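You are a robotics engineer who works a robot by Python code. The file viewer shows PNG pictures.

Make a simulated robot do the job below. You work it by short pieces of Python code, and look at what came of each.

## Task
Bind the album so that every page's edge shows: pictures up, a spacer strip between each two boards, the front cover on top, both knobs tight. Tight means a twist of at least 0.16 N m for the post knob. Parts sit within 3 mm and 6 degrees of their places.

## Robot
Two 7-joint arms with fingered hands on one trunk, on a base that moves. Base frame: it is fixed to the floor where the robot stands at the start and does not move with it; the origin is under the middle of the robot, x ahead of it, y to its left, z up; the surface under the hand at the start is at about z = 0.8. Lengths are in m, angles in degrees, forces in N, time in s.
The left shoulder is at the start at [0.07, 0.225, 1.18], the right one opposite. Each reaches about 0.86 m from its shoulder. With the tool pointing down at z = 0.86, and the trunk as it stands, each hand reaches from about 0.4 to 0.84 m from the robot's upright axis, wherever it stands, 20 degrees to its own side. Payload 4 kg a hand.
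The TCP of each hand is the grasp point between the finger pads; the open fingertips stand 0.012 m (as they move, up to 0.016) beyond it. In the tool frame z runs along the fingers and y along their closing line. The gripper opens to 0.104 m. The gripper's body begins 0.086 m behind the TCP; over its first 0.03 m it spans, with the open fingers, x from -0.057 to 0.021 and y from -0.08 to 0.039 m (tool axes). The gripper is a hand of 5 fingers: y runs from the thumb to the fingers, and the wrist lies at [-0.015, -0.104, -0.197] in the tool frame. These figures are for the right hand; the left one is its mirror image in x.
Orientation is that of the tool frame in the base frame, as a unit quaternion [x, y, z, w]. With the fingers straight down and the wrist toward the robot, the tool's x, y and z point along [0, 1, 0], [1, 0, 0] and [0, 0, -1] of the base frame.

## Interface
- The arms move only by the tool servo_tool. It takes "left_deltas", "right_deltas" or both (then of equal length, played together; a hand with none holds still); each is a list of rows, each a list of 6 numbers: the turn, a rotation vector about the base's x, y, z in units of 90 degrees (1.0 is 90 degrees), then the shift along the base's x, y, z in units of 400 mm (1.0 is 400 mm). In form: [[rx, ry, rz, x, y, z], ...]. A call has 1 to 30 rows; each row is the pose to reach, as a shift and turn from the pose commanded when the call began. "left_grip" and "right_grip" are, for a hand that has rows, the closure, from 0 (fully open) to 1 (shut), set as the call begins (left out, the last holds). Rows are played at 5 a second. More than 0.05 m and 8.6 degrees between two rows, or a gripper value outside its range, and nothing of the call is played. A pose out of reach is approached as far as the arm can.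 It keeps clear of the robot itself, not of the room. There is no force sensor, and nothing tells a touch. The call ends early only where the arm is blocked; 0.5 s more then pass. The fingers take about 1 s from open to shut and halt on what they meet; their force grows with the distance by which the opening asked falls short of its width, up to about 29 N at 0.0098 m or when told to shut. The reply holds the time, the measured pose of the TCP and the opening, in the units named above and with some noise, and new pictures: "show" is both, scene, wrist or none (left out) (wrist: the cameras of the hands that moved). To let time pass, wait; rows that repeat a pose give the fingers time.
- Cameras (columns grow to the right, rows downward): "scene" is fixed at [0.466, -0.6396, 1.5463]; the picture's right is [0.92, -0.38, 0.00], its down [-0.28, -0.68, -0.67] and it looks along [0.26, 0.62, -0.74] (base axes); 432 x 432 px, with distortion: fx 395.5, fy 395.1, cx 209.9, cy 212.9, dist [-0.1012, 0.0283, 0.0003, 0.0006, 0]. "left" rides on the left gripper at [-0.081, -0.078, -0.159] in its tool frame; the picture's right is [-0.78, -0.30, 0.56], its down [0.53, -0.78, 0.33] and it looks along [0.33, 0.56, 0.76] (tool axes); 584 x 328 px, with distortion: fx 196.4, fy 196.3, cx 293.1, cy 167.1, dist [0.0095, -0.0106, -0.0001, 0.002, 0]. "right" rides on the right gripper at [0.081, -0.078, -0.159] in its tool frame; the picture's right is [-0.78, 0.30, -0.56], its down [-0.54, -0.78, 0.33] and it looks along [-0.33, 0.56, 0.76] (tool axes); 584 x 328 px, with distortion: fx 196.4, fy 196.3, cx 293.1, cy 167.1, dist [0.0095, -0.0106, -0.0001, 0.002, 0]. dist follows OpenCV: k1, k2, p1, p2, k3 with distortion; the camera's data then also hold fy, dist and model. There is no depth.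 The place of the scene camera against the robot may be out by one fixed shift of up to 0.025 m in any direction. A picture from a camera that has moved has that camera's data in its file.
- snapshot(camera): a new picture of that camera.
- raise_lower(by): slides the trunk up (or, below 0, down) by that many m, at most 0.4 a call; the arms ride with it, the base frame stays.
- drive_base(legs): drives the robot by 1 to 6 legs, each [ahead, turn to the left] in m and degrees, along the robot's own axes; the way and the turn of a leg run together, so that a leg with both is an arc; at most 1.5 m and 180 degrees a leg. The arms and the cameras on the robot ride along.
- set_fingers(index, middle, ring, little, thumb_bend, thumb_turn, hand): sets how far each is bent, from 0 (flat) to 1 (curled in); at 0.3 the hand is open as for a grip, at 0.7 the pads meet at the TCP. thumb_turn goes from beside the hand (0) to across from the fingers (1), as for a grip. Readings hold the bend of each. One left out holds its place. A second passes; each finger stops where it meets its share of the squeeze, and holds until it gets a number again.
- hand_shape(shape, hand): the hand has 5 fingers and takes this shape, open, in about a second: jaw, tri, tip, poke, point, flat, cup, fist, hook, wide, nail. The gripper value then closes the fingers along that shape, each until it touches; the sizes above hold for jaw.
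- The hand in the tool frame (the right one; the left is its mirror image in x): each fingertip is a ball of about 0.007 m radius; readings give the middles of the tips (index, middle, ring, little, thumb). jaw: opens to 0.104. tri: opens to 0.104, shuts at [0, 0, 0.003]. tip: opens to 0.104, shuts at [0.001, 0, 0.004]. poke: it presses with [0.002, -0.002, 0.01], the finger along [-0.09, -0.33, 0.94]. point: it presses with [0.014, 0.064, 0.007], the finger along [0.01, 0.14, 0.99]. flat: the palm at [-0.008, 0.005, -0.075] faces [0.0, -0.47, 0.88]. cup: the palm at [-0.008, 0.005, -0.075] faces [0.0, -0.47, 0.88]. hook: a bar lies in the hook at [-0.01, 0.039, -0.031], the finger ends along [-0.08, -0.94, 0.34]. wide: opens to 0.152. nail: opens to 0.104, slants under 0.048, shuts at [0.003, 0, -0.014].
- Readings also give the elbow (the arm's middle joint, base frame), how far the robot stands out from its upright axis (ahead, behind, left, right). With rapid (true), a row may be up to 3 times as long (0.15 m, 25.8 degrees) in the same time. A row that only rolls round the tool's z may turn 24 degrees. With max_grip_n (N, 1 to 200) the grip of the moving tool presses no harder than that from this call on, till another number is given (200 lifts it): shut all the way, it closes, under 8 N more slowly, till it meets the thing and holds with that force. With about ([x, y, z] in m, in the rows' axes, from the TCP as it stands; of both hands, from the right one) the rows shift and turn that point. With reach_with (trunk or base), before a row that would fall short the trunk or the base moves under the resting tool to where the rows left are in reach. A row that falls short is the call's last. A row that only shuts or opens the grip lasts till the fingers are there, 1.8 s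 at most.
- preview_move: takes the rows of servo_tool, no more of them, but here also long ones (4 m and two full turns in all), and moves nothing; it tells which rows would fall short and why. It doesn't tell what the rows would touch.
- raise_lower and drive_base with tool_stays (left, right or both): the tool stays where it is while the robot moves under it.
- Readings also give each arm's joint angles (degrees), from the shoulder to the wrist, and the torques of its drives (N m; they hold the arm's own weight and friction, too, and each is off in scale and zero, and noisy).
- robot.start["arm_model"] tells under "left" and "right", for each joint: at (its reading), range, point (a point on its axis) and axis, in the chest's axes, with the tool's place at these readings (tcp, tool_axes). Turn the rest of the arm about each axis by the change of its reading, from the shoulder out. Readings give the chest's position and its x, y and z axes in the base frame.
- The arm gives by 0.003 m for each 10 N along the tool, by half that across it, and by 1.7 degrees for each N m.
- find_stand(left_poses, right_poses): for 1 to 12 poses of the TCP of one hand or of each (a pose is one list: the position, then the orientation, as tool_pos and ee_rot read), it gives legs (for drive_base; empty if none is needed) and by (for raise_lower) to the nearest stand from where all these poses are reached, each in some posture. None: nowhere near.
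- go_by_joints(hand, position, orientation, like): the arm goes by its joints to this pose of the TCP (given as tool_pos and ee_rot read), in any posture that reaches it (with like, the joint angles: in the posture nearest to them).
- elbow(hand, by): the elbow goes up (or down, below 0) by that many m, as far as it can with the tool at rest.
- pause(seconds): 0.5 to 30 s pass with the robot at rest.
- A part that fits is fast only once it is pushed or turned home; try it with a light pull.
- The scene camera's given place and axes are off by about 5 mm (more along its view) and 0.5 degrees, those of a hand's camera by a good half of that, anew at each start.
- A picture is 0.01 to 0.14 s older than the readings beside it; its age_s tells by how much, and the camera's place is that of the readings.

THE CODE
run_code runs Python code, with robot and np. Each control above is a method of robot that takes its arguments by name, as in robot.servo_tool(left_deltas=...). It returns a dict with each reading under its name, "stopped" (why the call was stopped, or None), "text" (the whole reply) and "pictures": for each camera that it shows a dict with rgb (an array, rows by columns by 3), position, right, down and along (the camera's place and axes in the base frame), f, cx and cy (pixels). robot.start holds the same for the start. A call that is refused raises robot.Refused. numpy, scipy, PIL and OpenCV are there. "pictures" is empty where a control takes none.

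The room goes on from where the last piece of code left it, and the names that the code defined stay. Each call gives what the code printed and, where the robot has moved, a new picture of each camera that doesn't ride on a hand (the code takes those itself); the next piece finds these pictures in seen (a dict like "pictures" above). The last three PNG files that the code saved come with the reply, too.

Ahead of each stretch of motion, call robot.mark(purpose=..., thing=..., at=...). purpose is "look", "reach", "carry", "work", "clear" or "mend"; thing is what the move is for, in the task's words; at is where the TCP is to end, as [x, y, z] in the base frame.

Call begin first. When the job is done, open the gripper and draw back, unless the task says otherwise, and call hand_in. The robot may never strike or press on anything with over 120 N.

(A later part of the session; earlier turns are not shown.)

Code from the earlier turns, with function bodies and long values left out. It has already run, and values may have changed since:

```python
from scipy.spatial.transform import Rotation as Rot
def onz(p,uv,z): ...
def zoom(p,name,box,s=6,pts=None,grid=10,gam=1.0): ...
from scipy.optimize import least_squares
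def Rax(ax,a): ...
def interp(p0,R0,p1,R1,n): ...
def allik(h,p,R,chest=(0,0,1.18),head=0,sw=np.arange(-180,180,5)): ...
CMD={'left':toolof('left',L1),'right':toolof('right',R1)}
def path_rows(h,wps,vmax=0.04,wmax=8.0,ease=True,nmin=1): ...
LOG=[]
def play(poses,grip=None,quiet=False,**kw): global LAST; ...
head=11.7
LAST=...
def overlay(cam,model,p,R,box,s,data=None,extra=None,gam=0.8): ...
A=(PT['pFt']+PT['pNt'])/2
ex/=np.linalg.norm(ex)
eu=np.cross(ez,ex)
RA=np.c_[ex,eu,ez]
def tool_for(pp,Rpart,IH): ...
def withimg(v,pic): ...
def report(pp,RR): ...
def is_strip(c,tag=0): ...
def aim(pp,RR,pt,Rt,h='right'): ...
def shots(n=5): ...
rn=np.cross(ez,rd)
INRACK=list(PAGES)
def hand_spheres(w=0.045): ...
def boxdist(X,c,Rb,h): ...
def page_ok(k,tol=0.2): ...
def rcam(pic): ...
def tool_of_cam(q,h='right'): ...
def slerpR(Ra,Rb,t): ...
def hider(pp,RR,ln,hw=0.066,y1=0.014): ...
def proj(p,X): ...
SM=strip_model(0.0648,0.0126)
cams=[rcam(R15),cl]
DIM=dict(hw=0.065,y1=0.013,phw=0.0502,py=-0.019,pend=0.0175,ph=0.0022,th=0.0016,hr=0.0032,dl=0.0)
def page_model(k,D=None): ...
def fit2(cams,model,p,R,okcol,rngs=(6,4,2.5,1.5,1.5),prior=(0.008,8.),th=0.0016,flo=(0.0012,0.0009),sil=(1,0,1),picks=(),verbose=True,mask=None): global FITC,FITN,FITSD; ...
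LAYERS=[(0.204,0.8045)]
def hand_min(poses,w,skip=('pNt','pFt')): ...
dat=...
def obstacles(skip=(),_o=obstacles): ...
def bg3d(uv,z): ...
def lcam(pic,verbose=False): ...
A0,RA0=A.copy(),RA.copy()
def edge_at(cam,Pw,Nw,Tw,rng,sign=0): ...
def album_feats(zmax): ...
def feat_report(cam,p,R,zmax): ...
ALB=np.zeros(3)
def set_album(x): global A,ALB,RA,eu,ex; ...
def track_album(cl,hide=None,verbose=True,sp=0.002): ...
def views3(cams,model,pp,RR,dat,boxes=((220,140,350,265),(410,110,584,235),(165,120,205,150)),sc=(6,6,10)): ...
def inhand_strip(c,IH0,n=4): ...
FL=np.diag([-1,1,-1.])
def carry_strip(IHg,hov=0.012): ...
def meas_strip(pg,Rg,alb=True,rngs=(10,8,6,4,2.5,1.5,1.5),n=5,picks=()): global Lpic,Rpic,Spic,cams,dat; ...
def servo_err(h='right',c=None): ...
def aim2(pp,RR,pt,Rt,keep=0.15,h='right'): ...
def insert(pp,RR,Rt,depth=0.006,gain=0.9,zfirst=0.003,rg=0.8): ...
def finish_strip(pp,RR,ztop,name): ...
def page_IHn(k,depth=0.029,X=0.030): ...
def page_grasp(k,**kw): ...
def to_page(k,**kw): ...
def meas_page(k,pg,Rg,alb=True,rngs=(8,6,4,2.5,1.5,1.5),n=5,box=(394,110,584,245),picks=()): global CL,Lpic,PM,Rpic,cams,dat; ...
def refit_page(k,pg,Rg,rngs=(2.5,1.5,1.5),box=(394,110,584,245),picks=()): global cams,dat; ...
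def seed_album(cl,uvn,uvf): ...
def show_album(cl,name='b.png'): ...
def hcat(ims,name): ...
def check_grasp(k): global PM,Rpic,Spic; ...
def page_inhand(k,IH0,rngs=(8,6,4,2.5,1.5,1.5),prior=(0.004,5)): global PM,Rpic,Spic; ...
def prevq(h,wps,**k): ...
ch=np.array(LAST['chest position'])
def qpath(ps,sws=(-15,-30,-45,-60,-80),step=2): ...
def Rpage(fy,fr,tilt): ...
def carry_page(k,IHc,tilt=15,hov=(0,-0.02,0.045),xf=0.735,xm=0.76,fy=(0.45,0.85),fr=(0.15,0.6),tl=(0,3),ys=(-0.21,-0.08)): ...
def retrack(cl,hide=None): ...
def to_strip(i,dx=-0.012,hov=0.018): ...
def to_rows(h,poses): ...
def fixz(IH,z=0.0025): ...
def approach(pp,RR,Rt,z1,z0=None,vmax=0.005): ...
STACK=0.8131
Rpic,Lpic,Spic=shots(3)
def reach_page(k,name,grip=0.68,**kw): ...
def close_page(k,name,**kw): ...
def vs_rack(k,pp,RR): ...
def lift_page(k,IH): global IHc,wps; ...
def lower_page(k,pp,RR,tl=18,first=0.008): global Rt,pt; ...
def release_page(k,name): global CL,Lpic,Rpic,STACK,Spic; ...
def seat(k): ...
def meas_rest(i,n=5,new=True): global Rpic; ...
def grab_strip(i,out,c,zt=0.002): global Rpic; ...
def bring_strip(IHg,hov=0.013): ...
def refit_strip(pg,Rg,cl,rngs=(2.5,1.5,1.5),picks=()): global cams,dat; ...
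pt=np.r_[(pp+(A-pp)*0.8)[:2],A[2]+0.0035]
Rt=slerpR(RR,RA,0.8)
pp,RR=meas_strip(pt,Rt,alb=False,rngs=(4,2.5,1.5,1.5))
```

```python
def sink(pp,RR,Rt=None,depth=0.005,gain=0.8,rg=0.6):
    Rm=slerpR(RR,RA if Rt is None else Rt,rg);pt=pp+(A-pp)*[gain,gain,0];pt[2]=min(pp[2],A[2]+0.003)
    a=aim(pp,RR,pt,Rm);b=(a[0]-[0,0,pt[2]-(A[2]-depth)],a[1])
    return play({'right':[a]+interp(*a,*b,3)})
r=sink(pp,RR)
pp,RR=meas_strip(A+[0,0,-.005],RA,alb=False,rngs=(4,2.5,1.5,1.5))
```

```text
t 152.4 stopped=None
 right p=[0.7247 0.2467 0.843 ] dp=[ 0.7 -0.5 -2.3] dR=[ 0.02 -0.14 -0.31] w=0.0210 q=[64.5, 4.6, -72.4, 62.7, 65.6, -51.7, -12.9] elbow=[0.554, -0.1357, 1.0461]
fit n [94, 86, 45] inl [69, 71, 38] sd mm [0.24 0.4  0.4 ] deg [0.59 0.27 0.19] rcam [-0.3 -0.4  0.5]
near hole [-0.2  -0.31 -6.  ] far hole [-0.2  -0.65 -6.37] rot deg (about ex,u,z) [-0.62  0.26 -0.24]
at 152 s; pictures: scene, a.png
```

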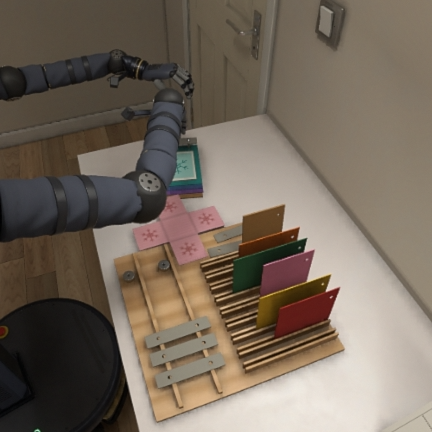

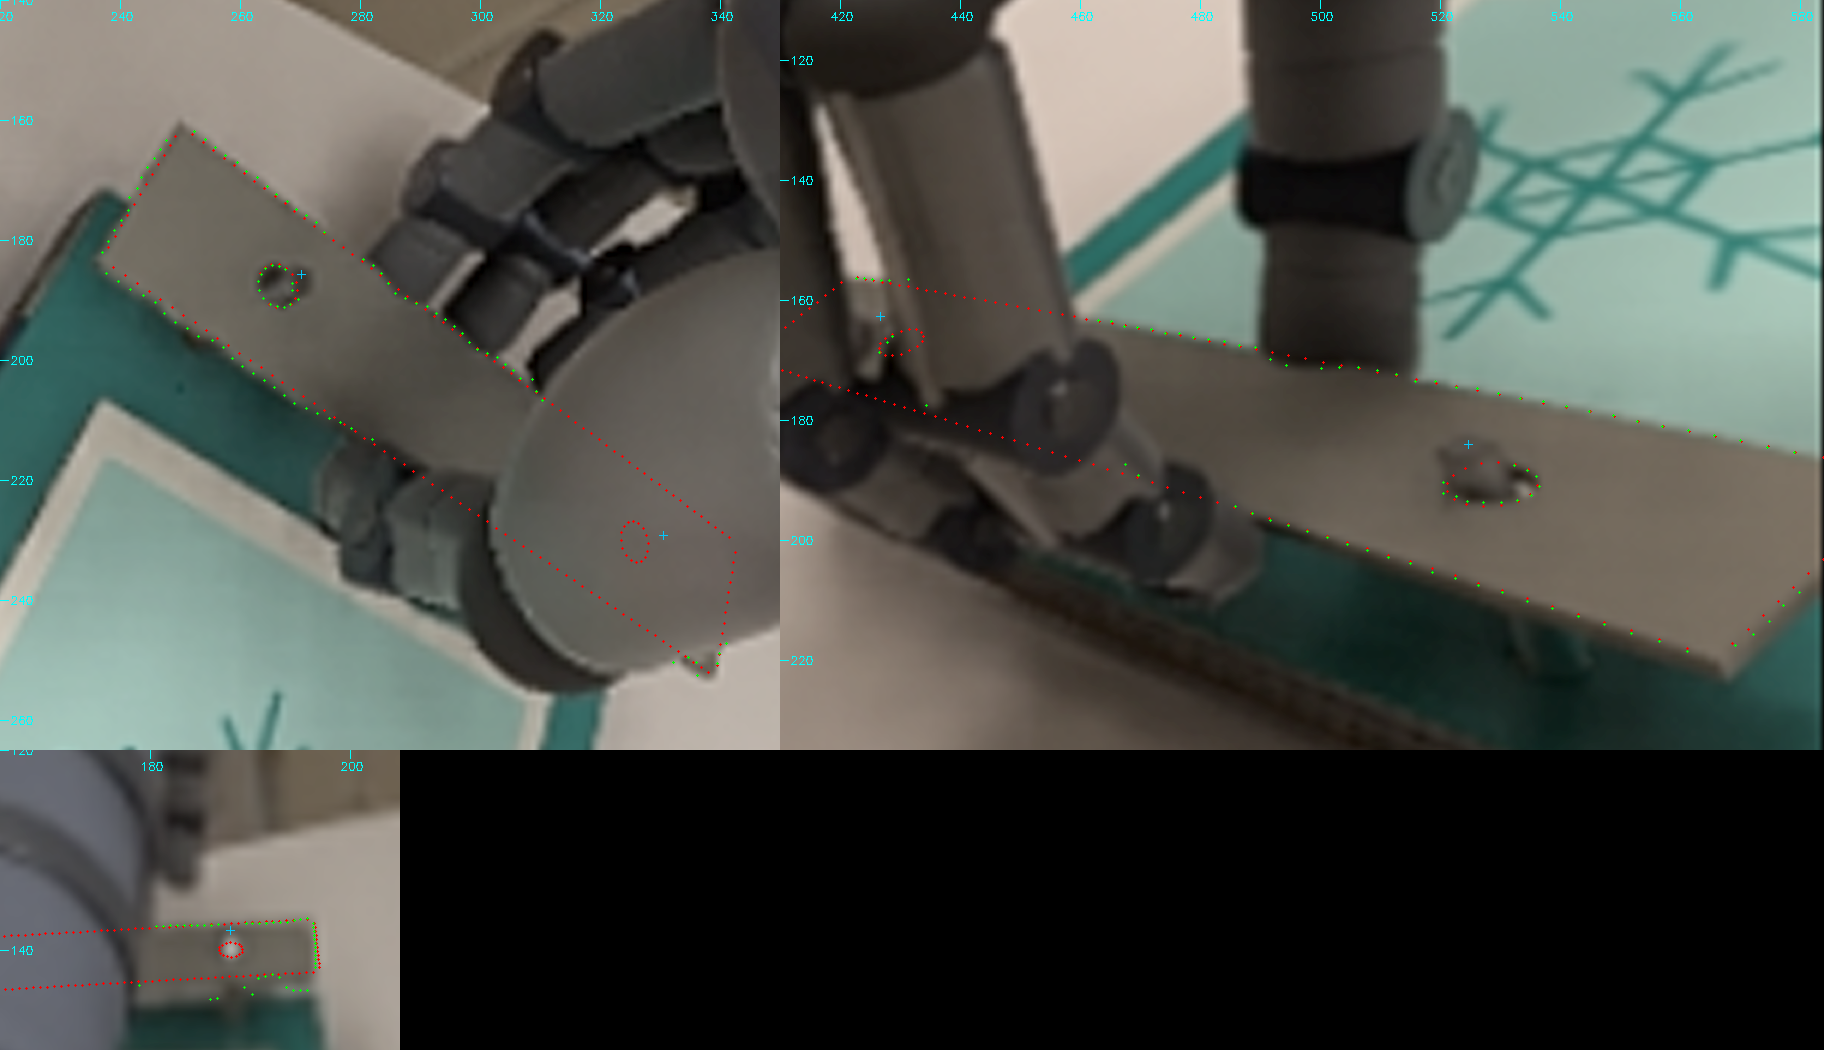

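```python
r=finish_strip(pp,RR,LAYERS[-1][1]+0.0105,'spacer strip 4');STACK+=0.0023
Rpic,Lpic,Spic=shots(3);CL=lcam(Lpic)
hcat([zoom(Rpic,None,(190,130,370,295),5,gam=.8,grid=20),zoom(Lpic,None,(394,100,584,265),5,gam=.8,grid=20)],'a.png')
def grasp_clear(k,w,sh,**kw):
    g,Rg=page_grasp(k,**kw);g=g+sh*rn;ap=Rg[:,2]-rn*(Rg[:,2]@rn)
    P=interp(g-0.025*ap+[0,0,0.025],Rg,g,Rg,5);B=obstacles();Sp=hand_spheres(w);o={}
    for kk in INRACK:
        d=np.array([boxdist(p+Sp[:,:3]@R.T,*B[kk])-Sp[:,3] for p,R in P]).min(0)
        if d.min()<0.02: o[kk]=(round(d[:16].min()*1000,1),round(d[16:].min()*1000,1))
    return o
for w in(0.033,0.027,0.022):
    for sh in(0,-0.003,-0.005): print(w,sh,grasp_clear('gr',w,sh))
print(obstacles()['or'],obstacles()['gr'])
```

```text
t 154.7 stopped=None
 right p=[0.724  0.2475 0.8314] dp=[-0.2  0.1  0.6] dR=[ 0.02 -0.14 -0.31] w=0.0356 q=[63.5, 4.1, -72.5, 61.0, 65.6, -50.4, -14.2] elbow=[0.5495, -0.1336, 1.0356]
0.033 0 {'gr': (np.float64(10.4), np.float64(9.4)), 'or': (np.float64(40.7), np.float64(-5.1)), 'pi': (np.float64(9.5), np.float64(41.1))}
0.033 -0.003 {'gr': (np.float64(13.4), np.float64(6.4)), 'or': (np.float64(43.7), np.float64(-2.1)), 'pi': (np.float64(9.2), np.float64(38.3))}
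0.033 -0.005 {'gr': (np.float64(15.4), np.float64(4.4)), 'or': (np.float64(45.7), np.float64(-0.1)), 'pi': (np.float64(9.2), np.float64(36.4))}
0.027 0 {'gr': (np.float64(7.5), np.float64(6.5)), 'or': (np.float64(37.8), np.float64(-2.2)), 'pi': (np.float64(9.9), np.float64(38.4))}
0.027 -0.003 {'gr': (np.float64(10.5), np.float64(3.5)), 'or': (np.float64(40.8), np.float64(0.5)), 'pi': (np.float64(9.2), np.float64(35.6))}
0.027 -0.005 {'gr': (np.float64(12.5), np.float64(1.5)), 'or': (np.float64(42.8), np.float64(1.1)), 'pi': (np.float64(9.0), np.float64(33.7))}
0.022 0 {'gr': (np.float64(5.1), np.float64(4.0)), 'or': (np.float64(35.3), np.float64(0.2)), 'pi': (np.float64(10.7), np.float64(36.2))}
0.022 -0.003 {'gr': (np.float64(8.1), np.float64(1.0)), 'or': (np.float64(38.3), np.float64(1.2)), 'pi': (np.float64(9.6), np.float64(33.4))}
0.022 -0.005 {'gr': (np.float64(10.1), np.float64(-1.0)), 'or': (np.float64(40.3), np.float64(2.0)), 'pi': (np.float64(9.1), np.float64(31.6))}
(array([ 0.7762, -0.2386,  0.873 ]), array([[ 0.9992,  0.0395,  0.    ],
       [-0.0395,  0.9992,  0.    ],
       [ 0.    , -0.    ,  1.    ]]), array([0.0656, 0.004 , 0.065 ])) (array([ 0.7634, -0.2684,  0.8729]), array([[ 0.9992,  0.0395,  0.    ],
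       [-0.0395,  0.9992,  0.    ],
       [ 0.    , -0.    ,  1.    ]]), array([0.0773, 0.004 , 0.065 ]))
at 155 s; pictures: scene, a.png
```

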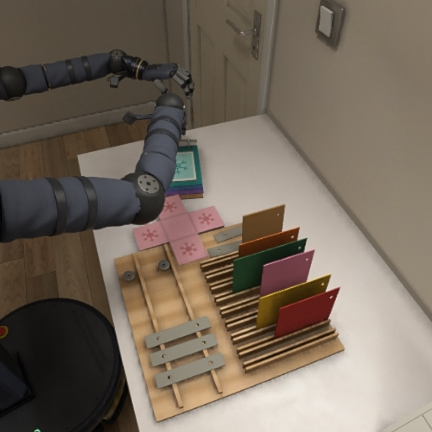

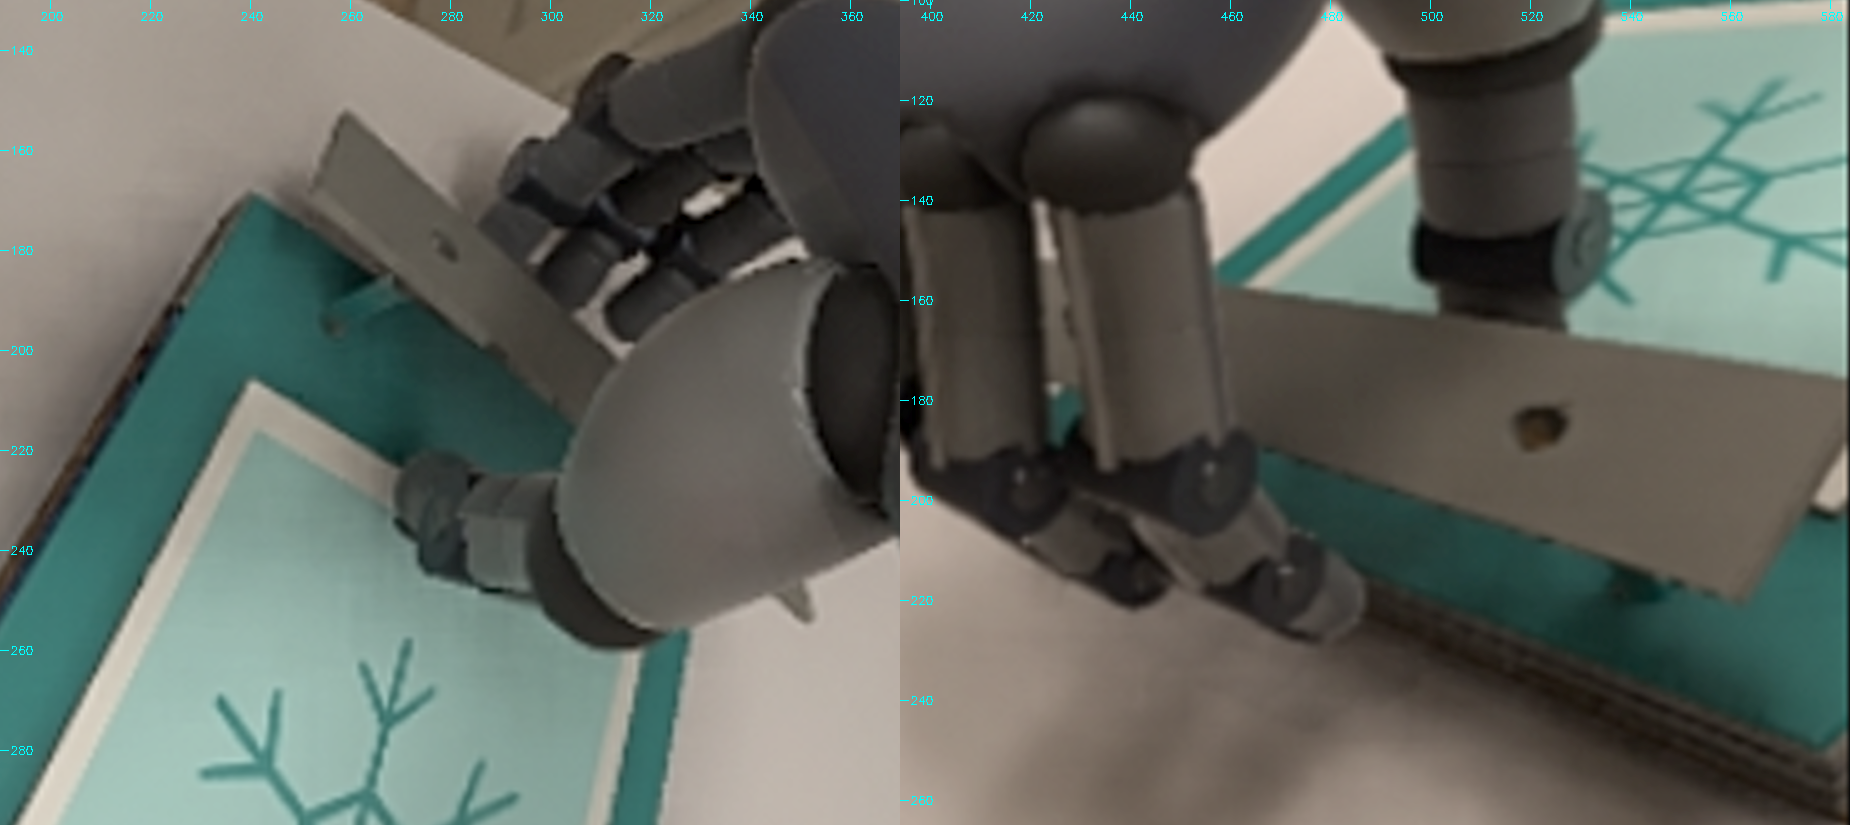

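```python
STACK-=0.0023
Rpic,Lpic,Spic=shots(6);CL=lcam(Lpic)
ex_=np.array([A-0.04*ex,A+0.04*ex])
zoom(Rpic,'a.png',(230,135,370,270),9,gam=.7,pts=proj(rcam(Rpic),ex_))
zoom(Lpic,'b.png',(400,130,584,250),9,gam=.7,pts=proj(CL,ex_))
zoom(Spic,'c.png',(160,110,215,165),16,gam=.8,pts=proj(withimg('S',Spic),ex_))
for r in LOG[-4:]: print(r['t'],r['right_tool_pos'],r['right_fingertips'],r['right_grip_width'],r['right_joint torques'])
```

```text
151.3 [0.7248, 0.2479, 0.8545] [[0.0054, 0.0164, 0.0052], [-0.0107, 0.0178, 0.0037], [-0.0266, 0.0152, 0.0], [-0.0435, 0.0135, -0.0121], [-0.0018, -0.0194, 0.0029]] 0.0208 [18.98, -1.65, 6.27, 3.32, -0.01, 0.78, 0.08]
152.4 [0.7247, 0.2467, 0.843] [[0.0054, 0.0164, 0.0052], [-0.0107, 0.0178, 0.0037], [-0.0281, 0.0159, -0.0005], [-0.0435, 0.0135, -0.0121], [0.0002, -0.0189, 0.0033]] 0.021 [18.93, -1.77, 6.42, 3.52, -0.02, 0.62, 0.02]
153.3 [0.7241, 0.2473, 0.8314] [[0.0061, 0.0107, 0.003], [-0.0101, 0.0135, 0.0026], [-0.0274, 0.0144, 0.0005], [-0.0431, 0.0132, -0.0122], [0.0013, -0.0088, 0.0003]] 0.0166 [18.62, -3.06, 6.37, 2.64, 0.11, 0.82, -0.01]
154.7 [0.724, 0.2475, 0.8314] [[0.0056, 0.0242, 0.0043], [-0.011, 0.0247, 0.0042], [-0.0269, 0.0254, 0.0003], [-0.0424, 0.0278, -0.0125], [0.0004, -0.0258, 0.0027]] 0.0356 [19.26, -2.69, 6.64, 3.47, 0.01, 0.75, 0.08]
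at 155 s; pictures: a.png, b.png, c.png
```

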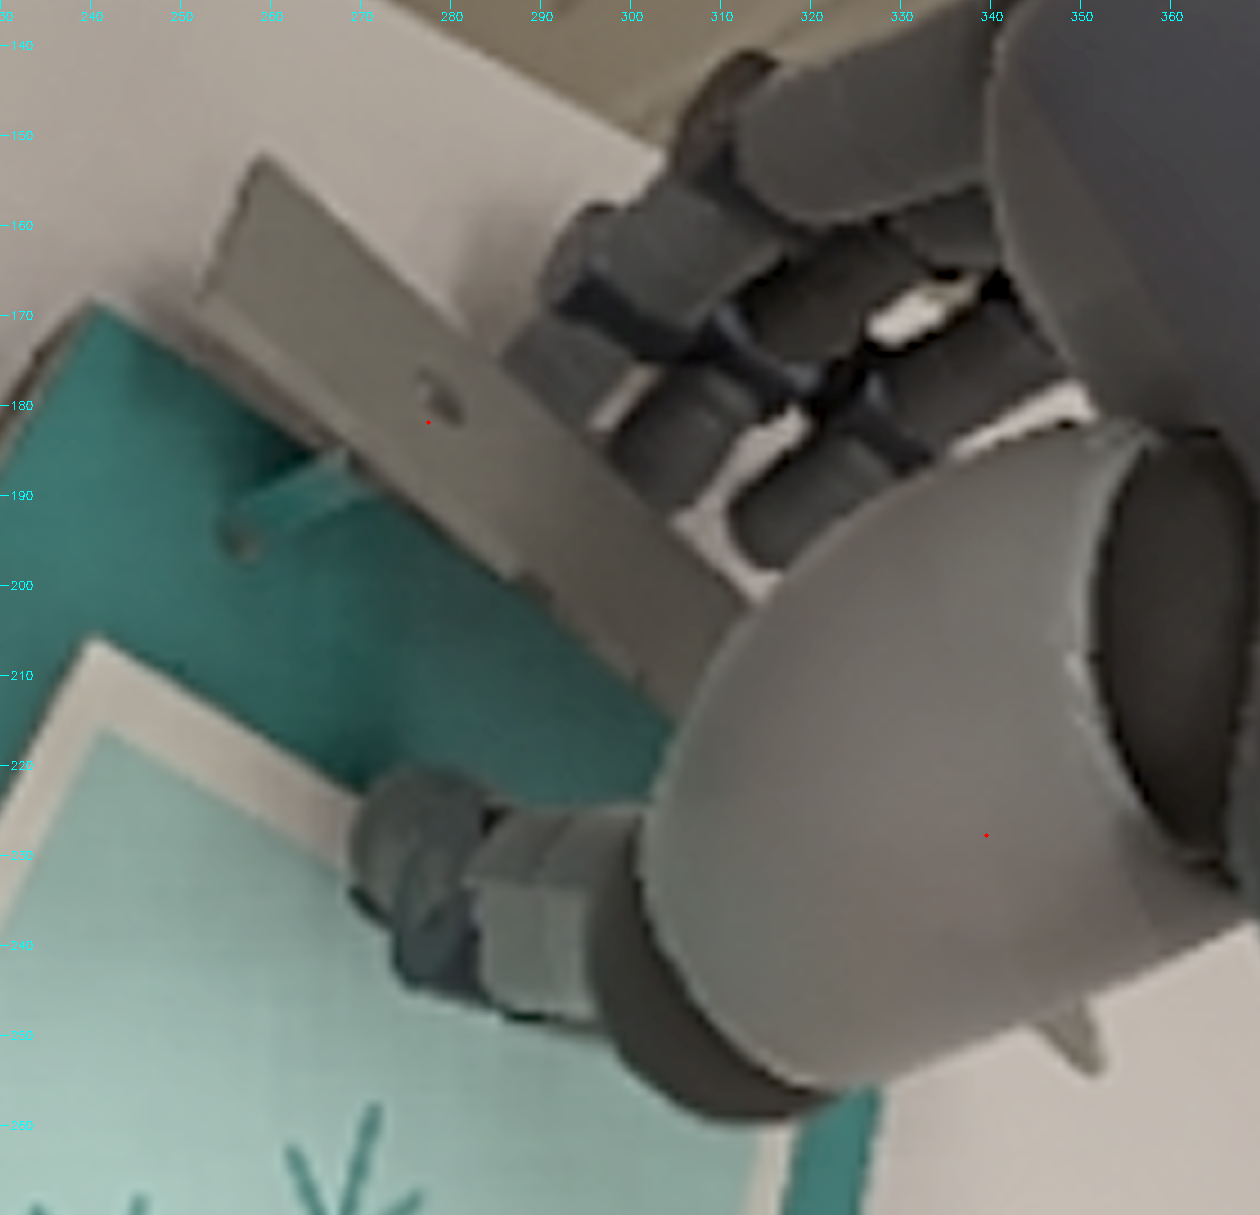

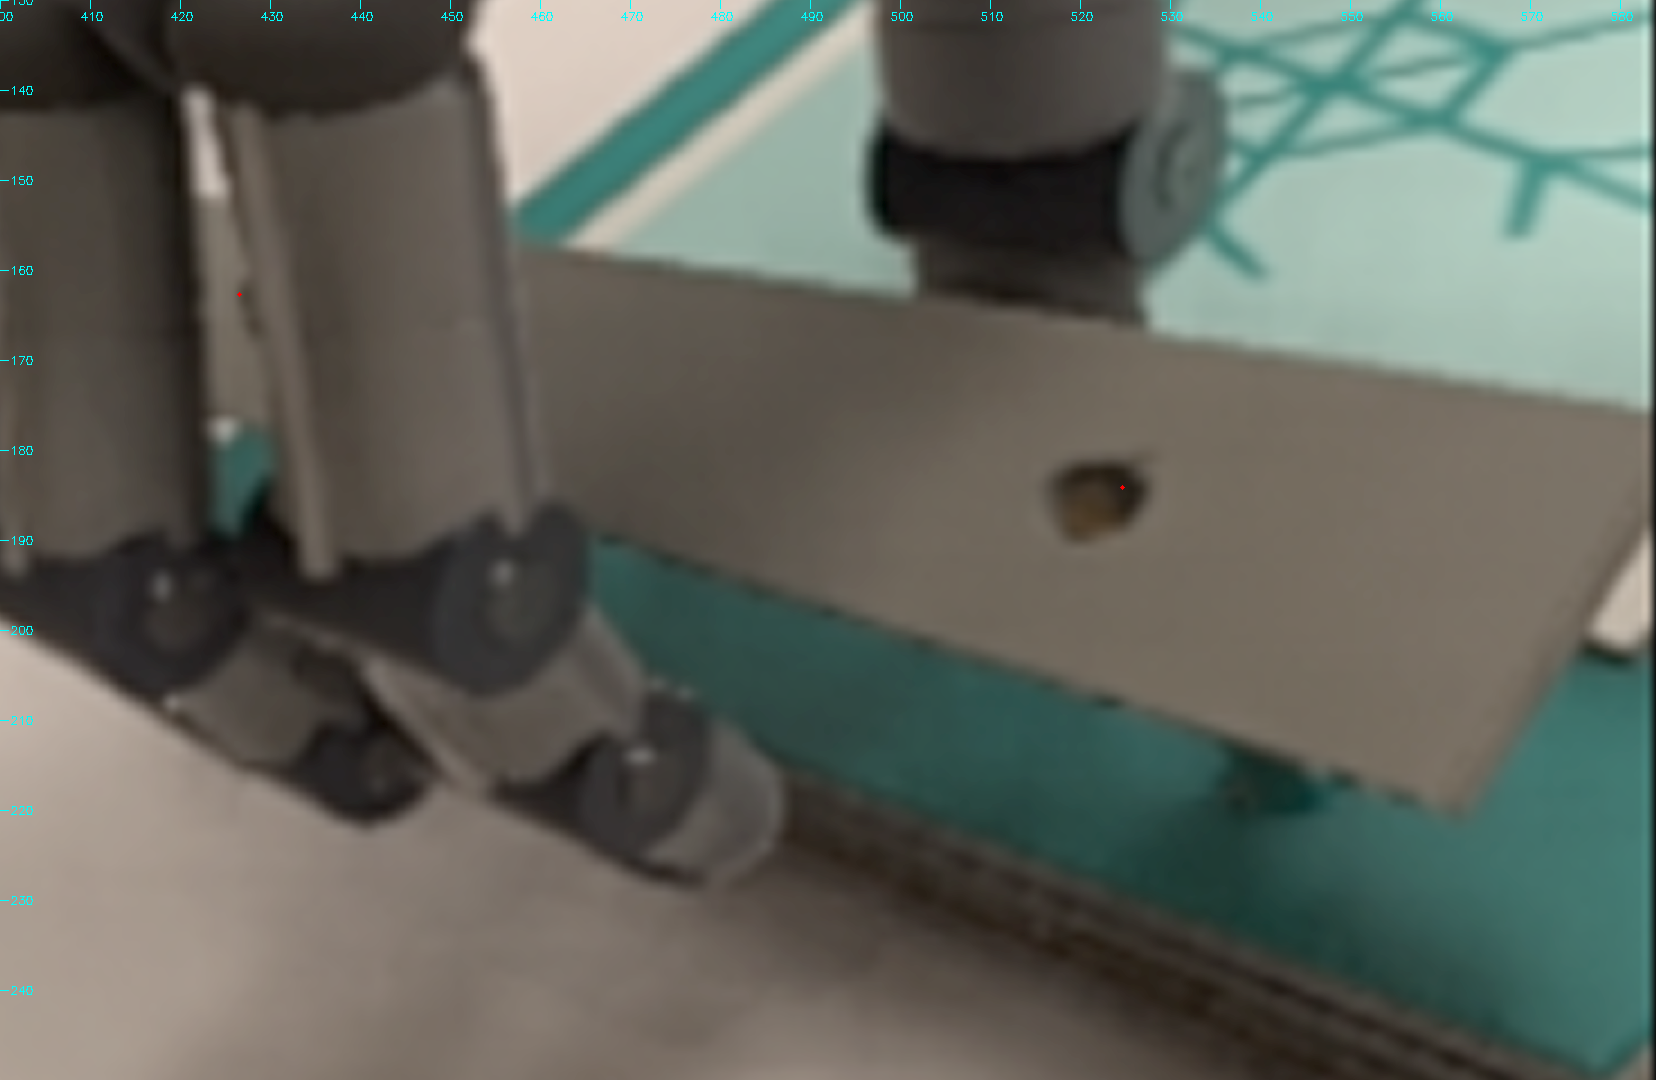

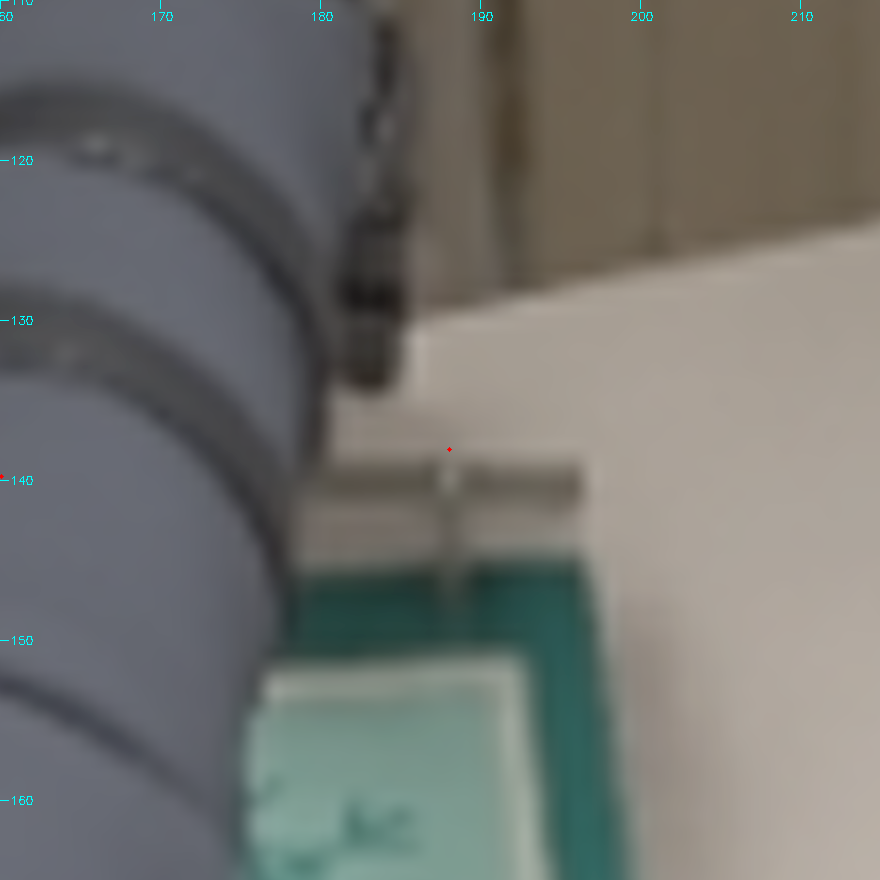

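```python
C=[rcam(Rpic),CL,withimg('S',Spic)]
pk=[(0,(-0.064,0.0125,0),(259.3,152)),(0,(-0.064,-0.0125,0),(252.3,166.5)),(0,(0.064,-0.0125,0),(352.5,253.5)),(0,(-0.04,0,0),(279,179)),(1,(-0.04,0,0),(522,185.5)),(1,(-0.064,0.0125,0),(562,218.5))]
def pf(x):
    p=A+x[:3];R=RA@Rot.from_rotvec(x[3:]).as_matrix()
    return np.concatenate([proj(C[j],p+R@np.array(m))[0]-uv for j,m,uv in pk])
s=least_squares(pf,[0,0,0,-0.5,0,0],x_scale=0.001);print(s.x,s.fun.round(1))
pp,RR=A+s.x[:3],RA@Rot.from_rotvec(s.x[3:]).as_matrix();report(pp,RR)
pp,RR,dat=fit2(C,SM,pp,RR,is_strip,rngs=(2.5,1.5,1.5),th=0.002,flo=(0.0012,0.0007));cams=FITC;report(pp,RR)
views3(cams,SM,pp,RR,dat,boxes=((230,135,360,260),(410,110,584,235),(165,120,205,150)))
tp,tR=tool_of_cam(cams[0]);tips=tp+np.array(LAST['right_fingertips'])@tR.T
print('tips album',((tips-A)@RA*1000).round(1));print('tips strip',((tips-pp)@RR*1000).round(1))
x0=ALB.copy();track_album(CL,hider(pp,RR,0.0256,y1=0.016),sp=0.002);show_album(CL);set_album(x0)
```

```text
[-0.0015  0.0004 -0.0008 -0.4484  0.0665 -0.0469] [ 0.4  0.3  1.4  0.7  0.3 -0.5 -0.8 -0.7  1.9 -0.1 -1.   0.1]
near hole [-1.45  2.38  1.4 ] far hole [-1.71 -2.42 -2.91] rot deg (about ex,u,z) [-25.69   3.81  -2.69]
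fit n [96, 91, 30] inl [89, 69, 24] sd mm [0.23 0.36 0.35] deg [0.5  0.25 0.14] rcam [ 0.2 -0.8  0.3]
near hole [-1.1   2.88  1.75] far hole [-1.36 -1.32 -3.21] rot deg (about ex,u,z) [-24.63   4.15  -2.2 ]
tips album [[-20.7  24.9 -19.1]
 [ -4.2  26.1 -18.1]
 [ 11.5  27.3 -13.3]
 [ 26.1  29.8   0.4]
 [-13.3 -24.8 -19.3]]
tips strip [[-19.5  29.2  -8.1]
 [ -3.2  30.2  -5.4]
 [ 12.   29.6   0.7]
 [ 25.7  26.5  15.3]
 [ -9.5 -15.8 -28.4]]
album mm [ 7.5  -1.99] deg -4.17 sd [1.99 0.31] {'edge': (0.04, 19)}
at 155 s; pictures: a.png, b.png
```

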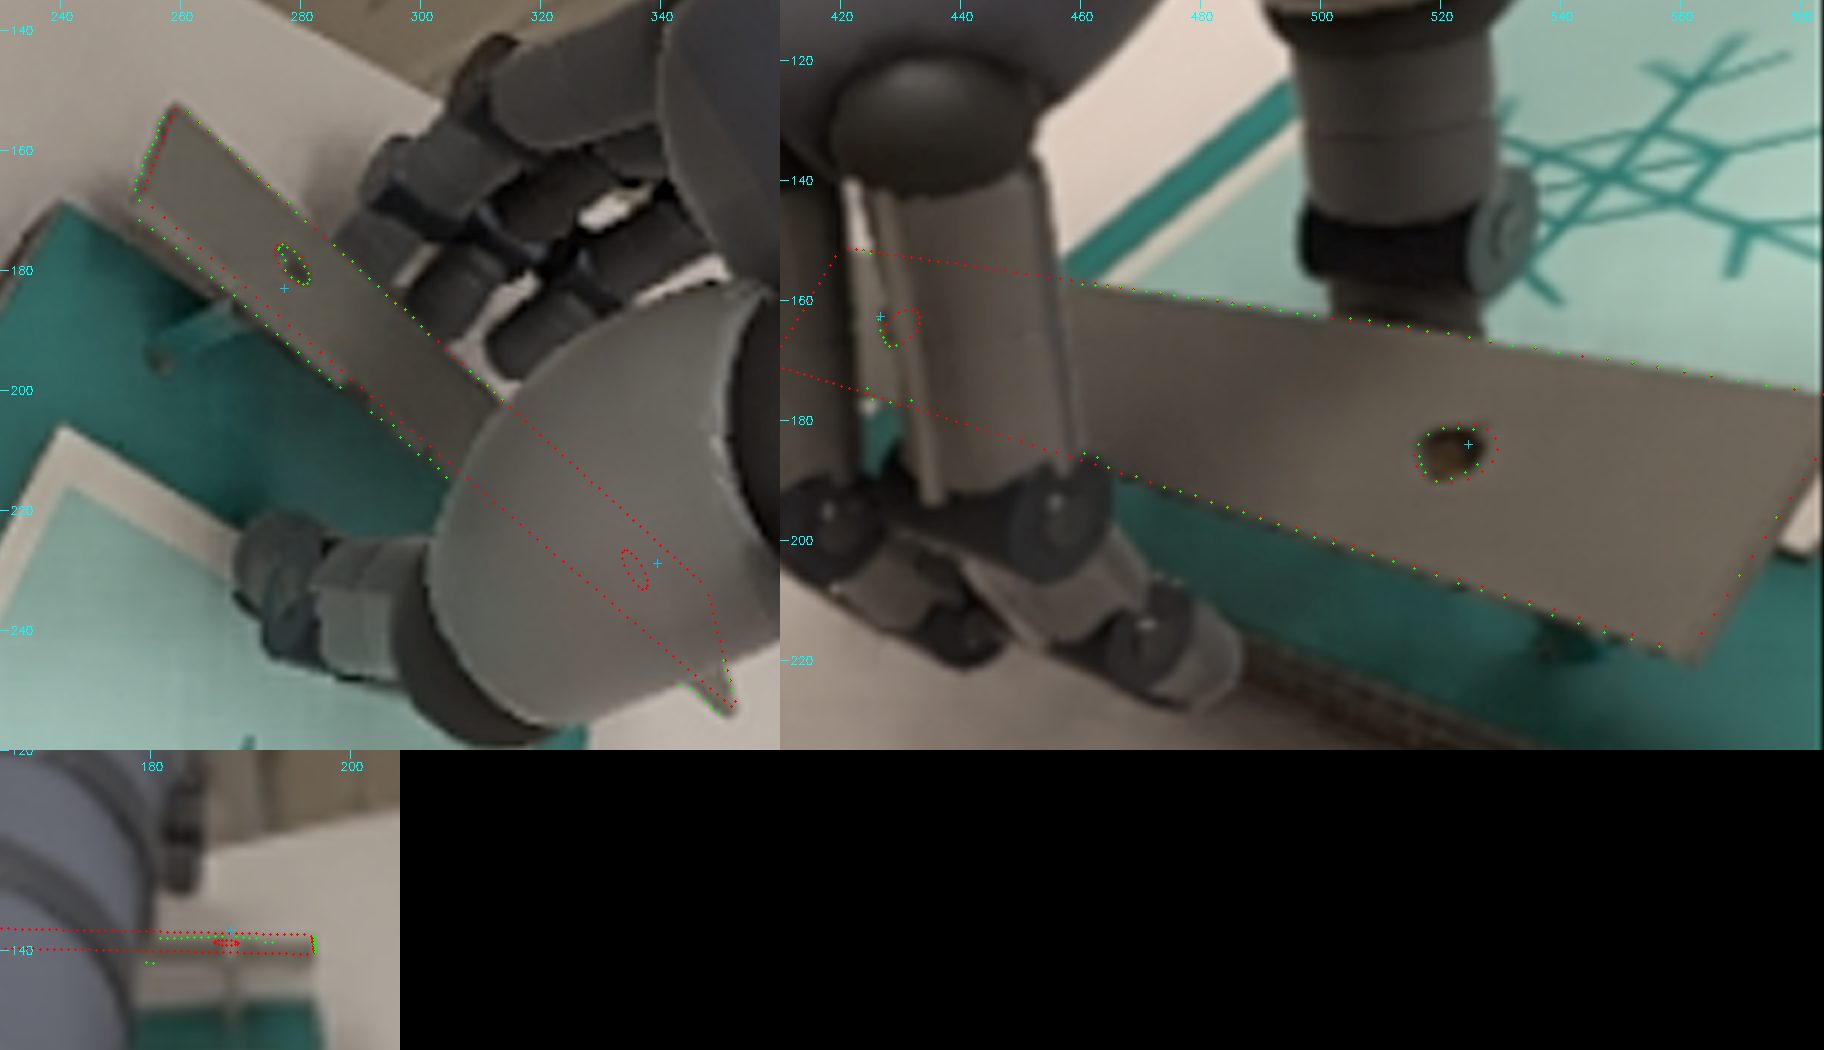

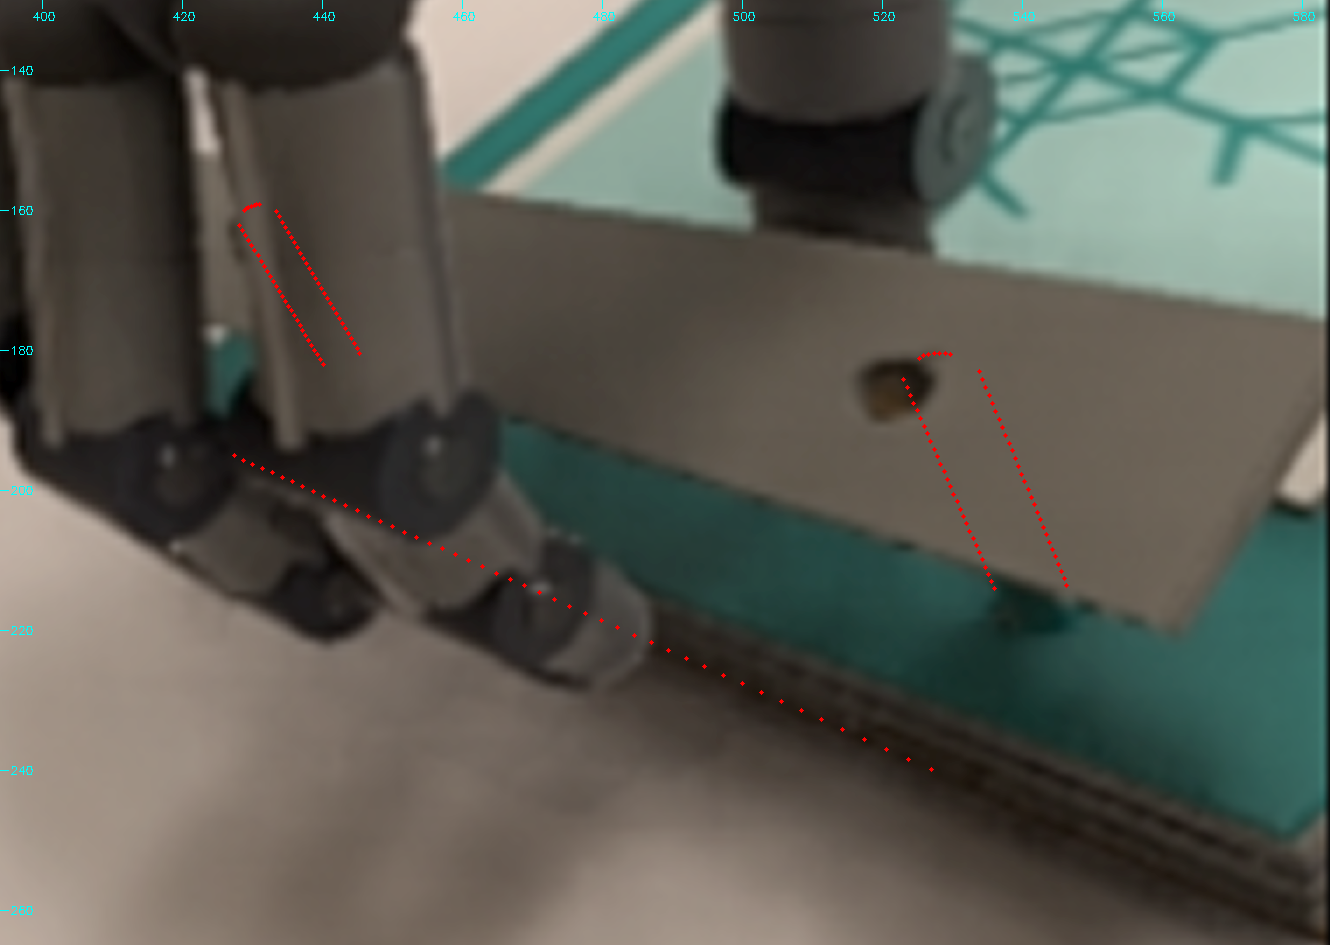

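```python
ps_,Rs_=pp.copy(),RR.copy()
hs=hider(ps_,Rs_,0.0256,y1=0.016)
p2,R2,d=fit2([rcam(Rpic),CL,withimg('S',Spic)],page_model('te'),np.r_[A[:2],0.8148]-0.002*eu,RA,page_ok('te'),rngs=(4,2.5,1.5,1.5),prior=(0.003,1.5),th=DIM['th'],flo=(0.001,0.0007),mask=lambda j,c,P:hs(c,P));report(p2,R2)
hcat([overlay(FITC[0],page_model('te'),p2,R2,(170,150,370,328),5,d[0]),overlay(FITC[1],page_model('te'),p2,R2,(410,100,584,260),5,d[1])],'a.png')
for uv in((526.5,181.3),):
    print(((np.ravel(onz(CL,uv,A[2]))-A)@RA*1000).round(1))
print(((np.ravel(onz(withimg('S',Spic),(188,139.8),A[2]))-A)@RA*1000).round(1))
```

```text
fit n [115, 56, 135] inl [106, 53, 120] sd mm [0.41 0.42 0.47] deg [0.18 0.29 0.17] rcam [ 0.1 -0.   0.4]
near hole [  0.2   -2.76 -33.15] far hole [  0.2   -1.75 -33.28] rot deg (about ex,u,z) [-0.22  0.09  0.72]
[-39.3  -2.6   0. ]
[39.4 -8.2 -0. ]
at 155 s; pictures: a.png
```

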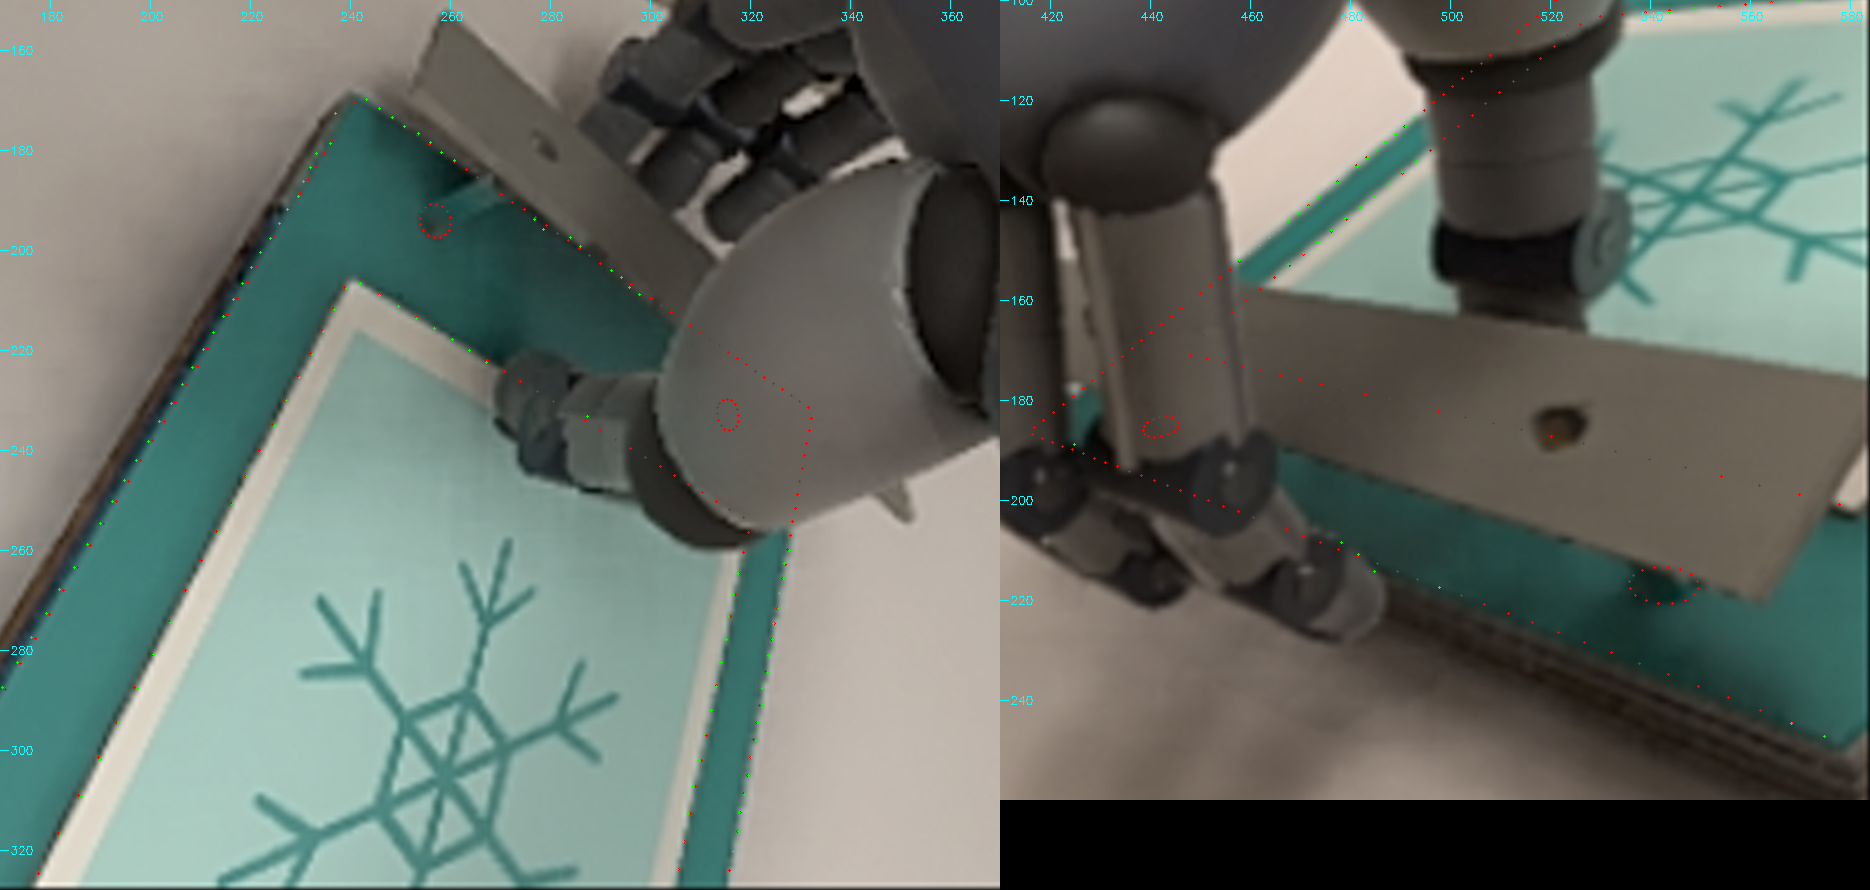

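```python
x=ALB.copy();d=RA0.T@(0.0002*ex-0.0029*eu);set_album([x[0]+d[0],x[1]+d[1],x[2]+np.radians(0.1)]);report(ps_,Rs_)
IHn=(np.array([-0.012,-0.0003,0.0027]),FL@Rot.from_rotvec(np.radians([0,1.0,-4.0])).as_matrix())
for mm in(0,5,8):
    g=tool_for(ps_,Rs_@Rax([1,0,0],mm),IHn)
    ps=path_rows('right',[g],vmax=0.008,wmax=5)
    Sp=hand_spheres(0.044);dm=[(boxdist(p+Sp[:,:3]@R.T,ps_-0.0011*Rs_[:,2],Rs_,np.array([0.064,0.0125,0.0011]))-Sp[:,3]).min() for p,R in [CMD['right']]+ps]
    print(mm,g[0].round(4),np.round(np.array(dm)*1000,1),prevq('right',[g]),hand_min(ps,0.044,skip=()))
    o=allik('right',*g,ch,head,sw=(-50,));print([x[3].round() for x in o])
```

```text
near hole [-1.29  5.85  1.75] far hole [-1.56  1.52 -3.21] rot deg (about ex,u,z) [-24.63   4.17  -2.3 ]
0 [0.7251 0.2484 0.8501] [8.5 7.6 7.1 7.6 8.2 6.9 7.3 7.5] (False, 5, 'right hand would fall short: row 5 (row 5: the arm is stretched; short by 0.003 m and 4.0 degrees; no clear posture reaches the last pose from here; it does with the base') (0.003855278024230923, 'layer3', 16, 0)
[]
5 [0.7251 0.2482 0.8502] [8.5 7.7 7.5 8.6 7.8 7.3 7.5] (True, 4, 'every row is in reach') (0.004154093484489928, 'layer3', 16, 0)
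[array([ 74., -21., -57.,  15.,  61., -72., -30.]), array([  74.,  -21.,  -57.,   15., -119.,   72.,  150.])]
8 [0.725  0.248  0.8502] [8.5 7.8 7.6 8.7 8.2 7.5 7.6] (True, 4, 'every row is in reach') (0.004004257918261988, 'layer3', 16, 0)
[array([ 70., -15., -58.,  29.,  61., -72., -25.]), array([  70.,  -15.,  -58.,   29., -119.,   72.,  155.])]
at 155 s; pictures: scene
```

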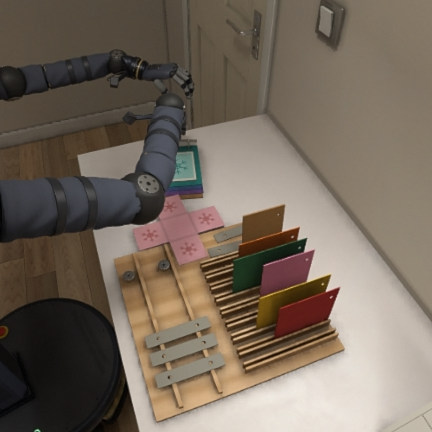

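```python
g=tool_for(ps_,Rs_@Rax([1,0,0],6.5),IHn)
robot.mark(purpose='mend',thing='spacer strip 4',at=g[0].tolist())
ps=path_rows('right',[g],vmax=0.008,wmax=5)
r=play({'right':[CMD['right']]+ps},{'right':0.60})
pp,RR=meas_strip(ps_,Rs_,alb=False,rngs=(3,2,1.5,1.5))
def tips_in(pp,RR,c=None):
    tp,tR=tool_of_cam(c or cams[0]);tips=tp+np.array(LAST['right_fingertips'])@tR.T;print('tips in part\n',((tips-pp)@RR*1000).round(1))
tips_in(pp,RR)
```

```text
t 156.9 stopped=None
 right p=[0.7253 0.2478 0.8508] dp=[ 0.3 -0.3  0.6] dR=[-0.02 -0.08 -0.19] w=0.0399 q=[76.2, -15.2, -78.6, 24.9, 82.3, -68.2, -24.6] elbow=[0.5369, -0.0238, 1.1053]
fit n [84, 159, 72] inl [54, 139, 35] sd mm [0.24 0.35 0.33] deg [0.75 0.29 0.14] rcam [ 0.4  0.2 -0.2]
near hole [-1.12  5.9   1.74] far hole [-1.43  1.28 -3.57] rot deg (about ex,u,z) [-25.94   4.49  -2.39]
tips in part
 [[-21.1  26.3   1.4]
 [ -3.9  27.4   2.1]
 [ 11.4  28.1   7.6]
 [ 25.7  29.3  19.1]
 [-11.3 -28.4  -4.3]]
at 157 s; pictures: scene, a.png
```

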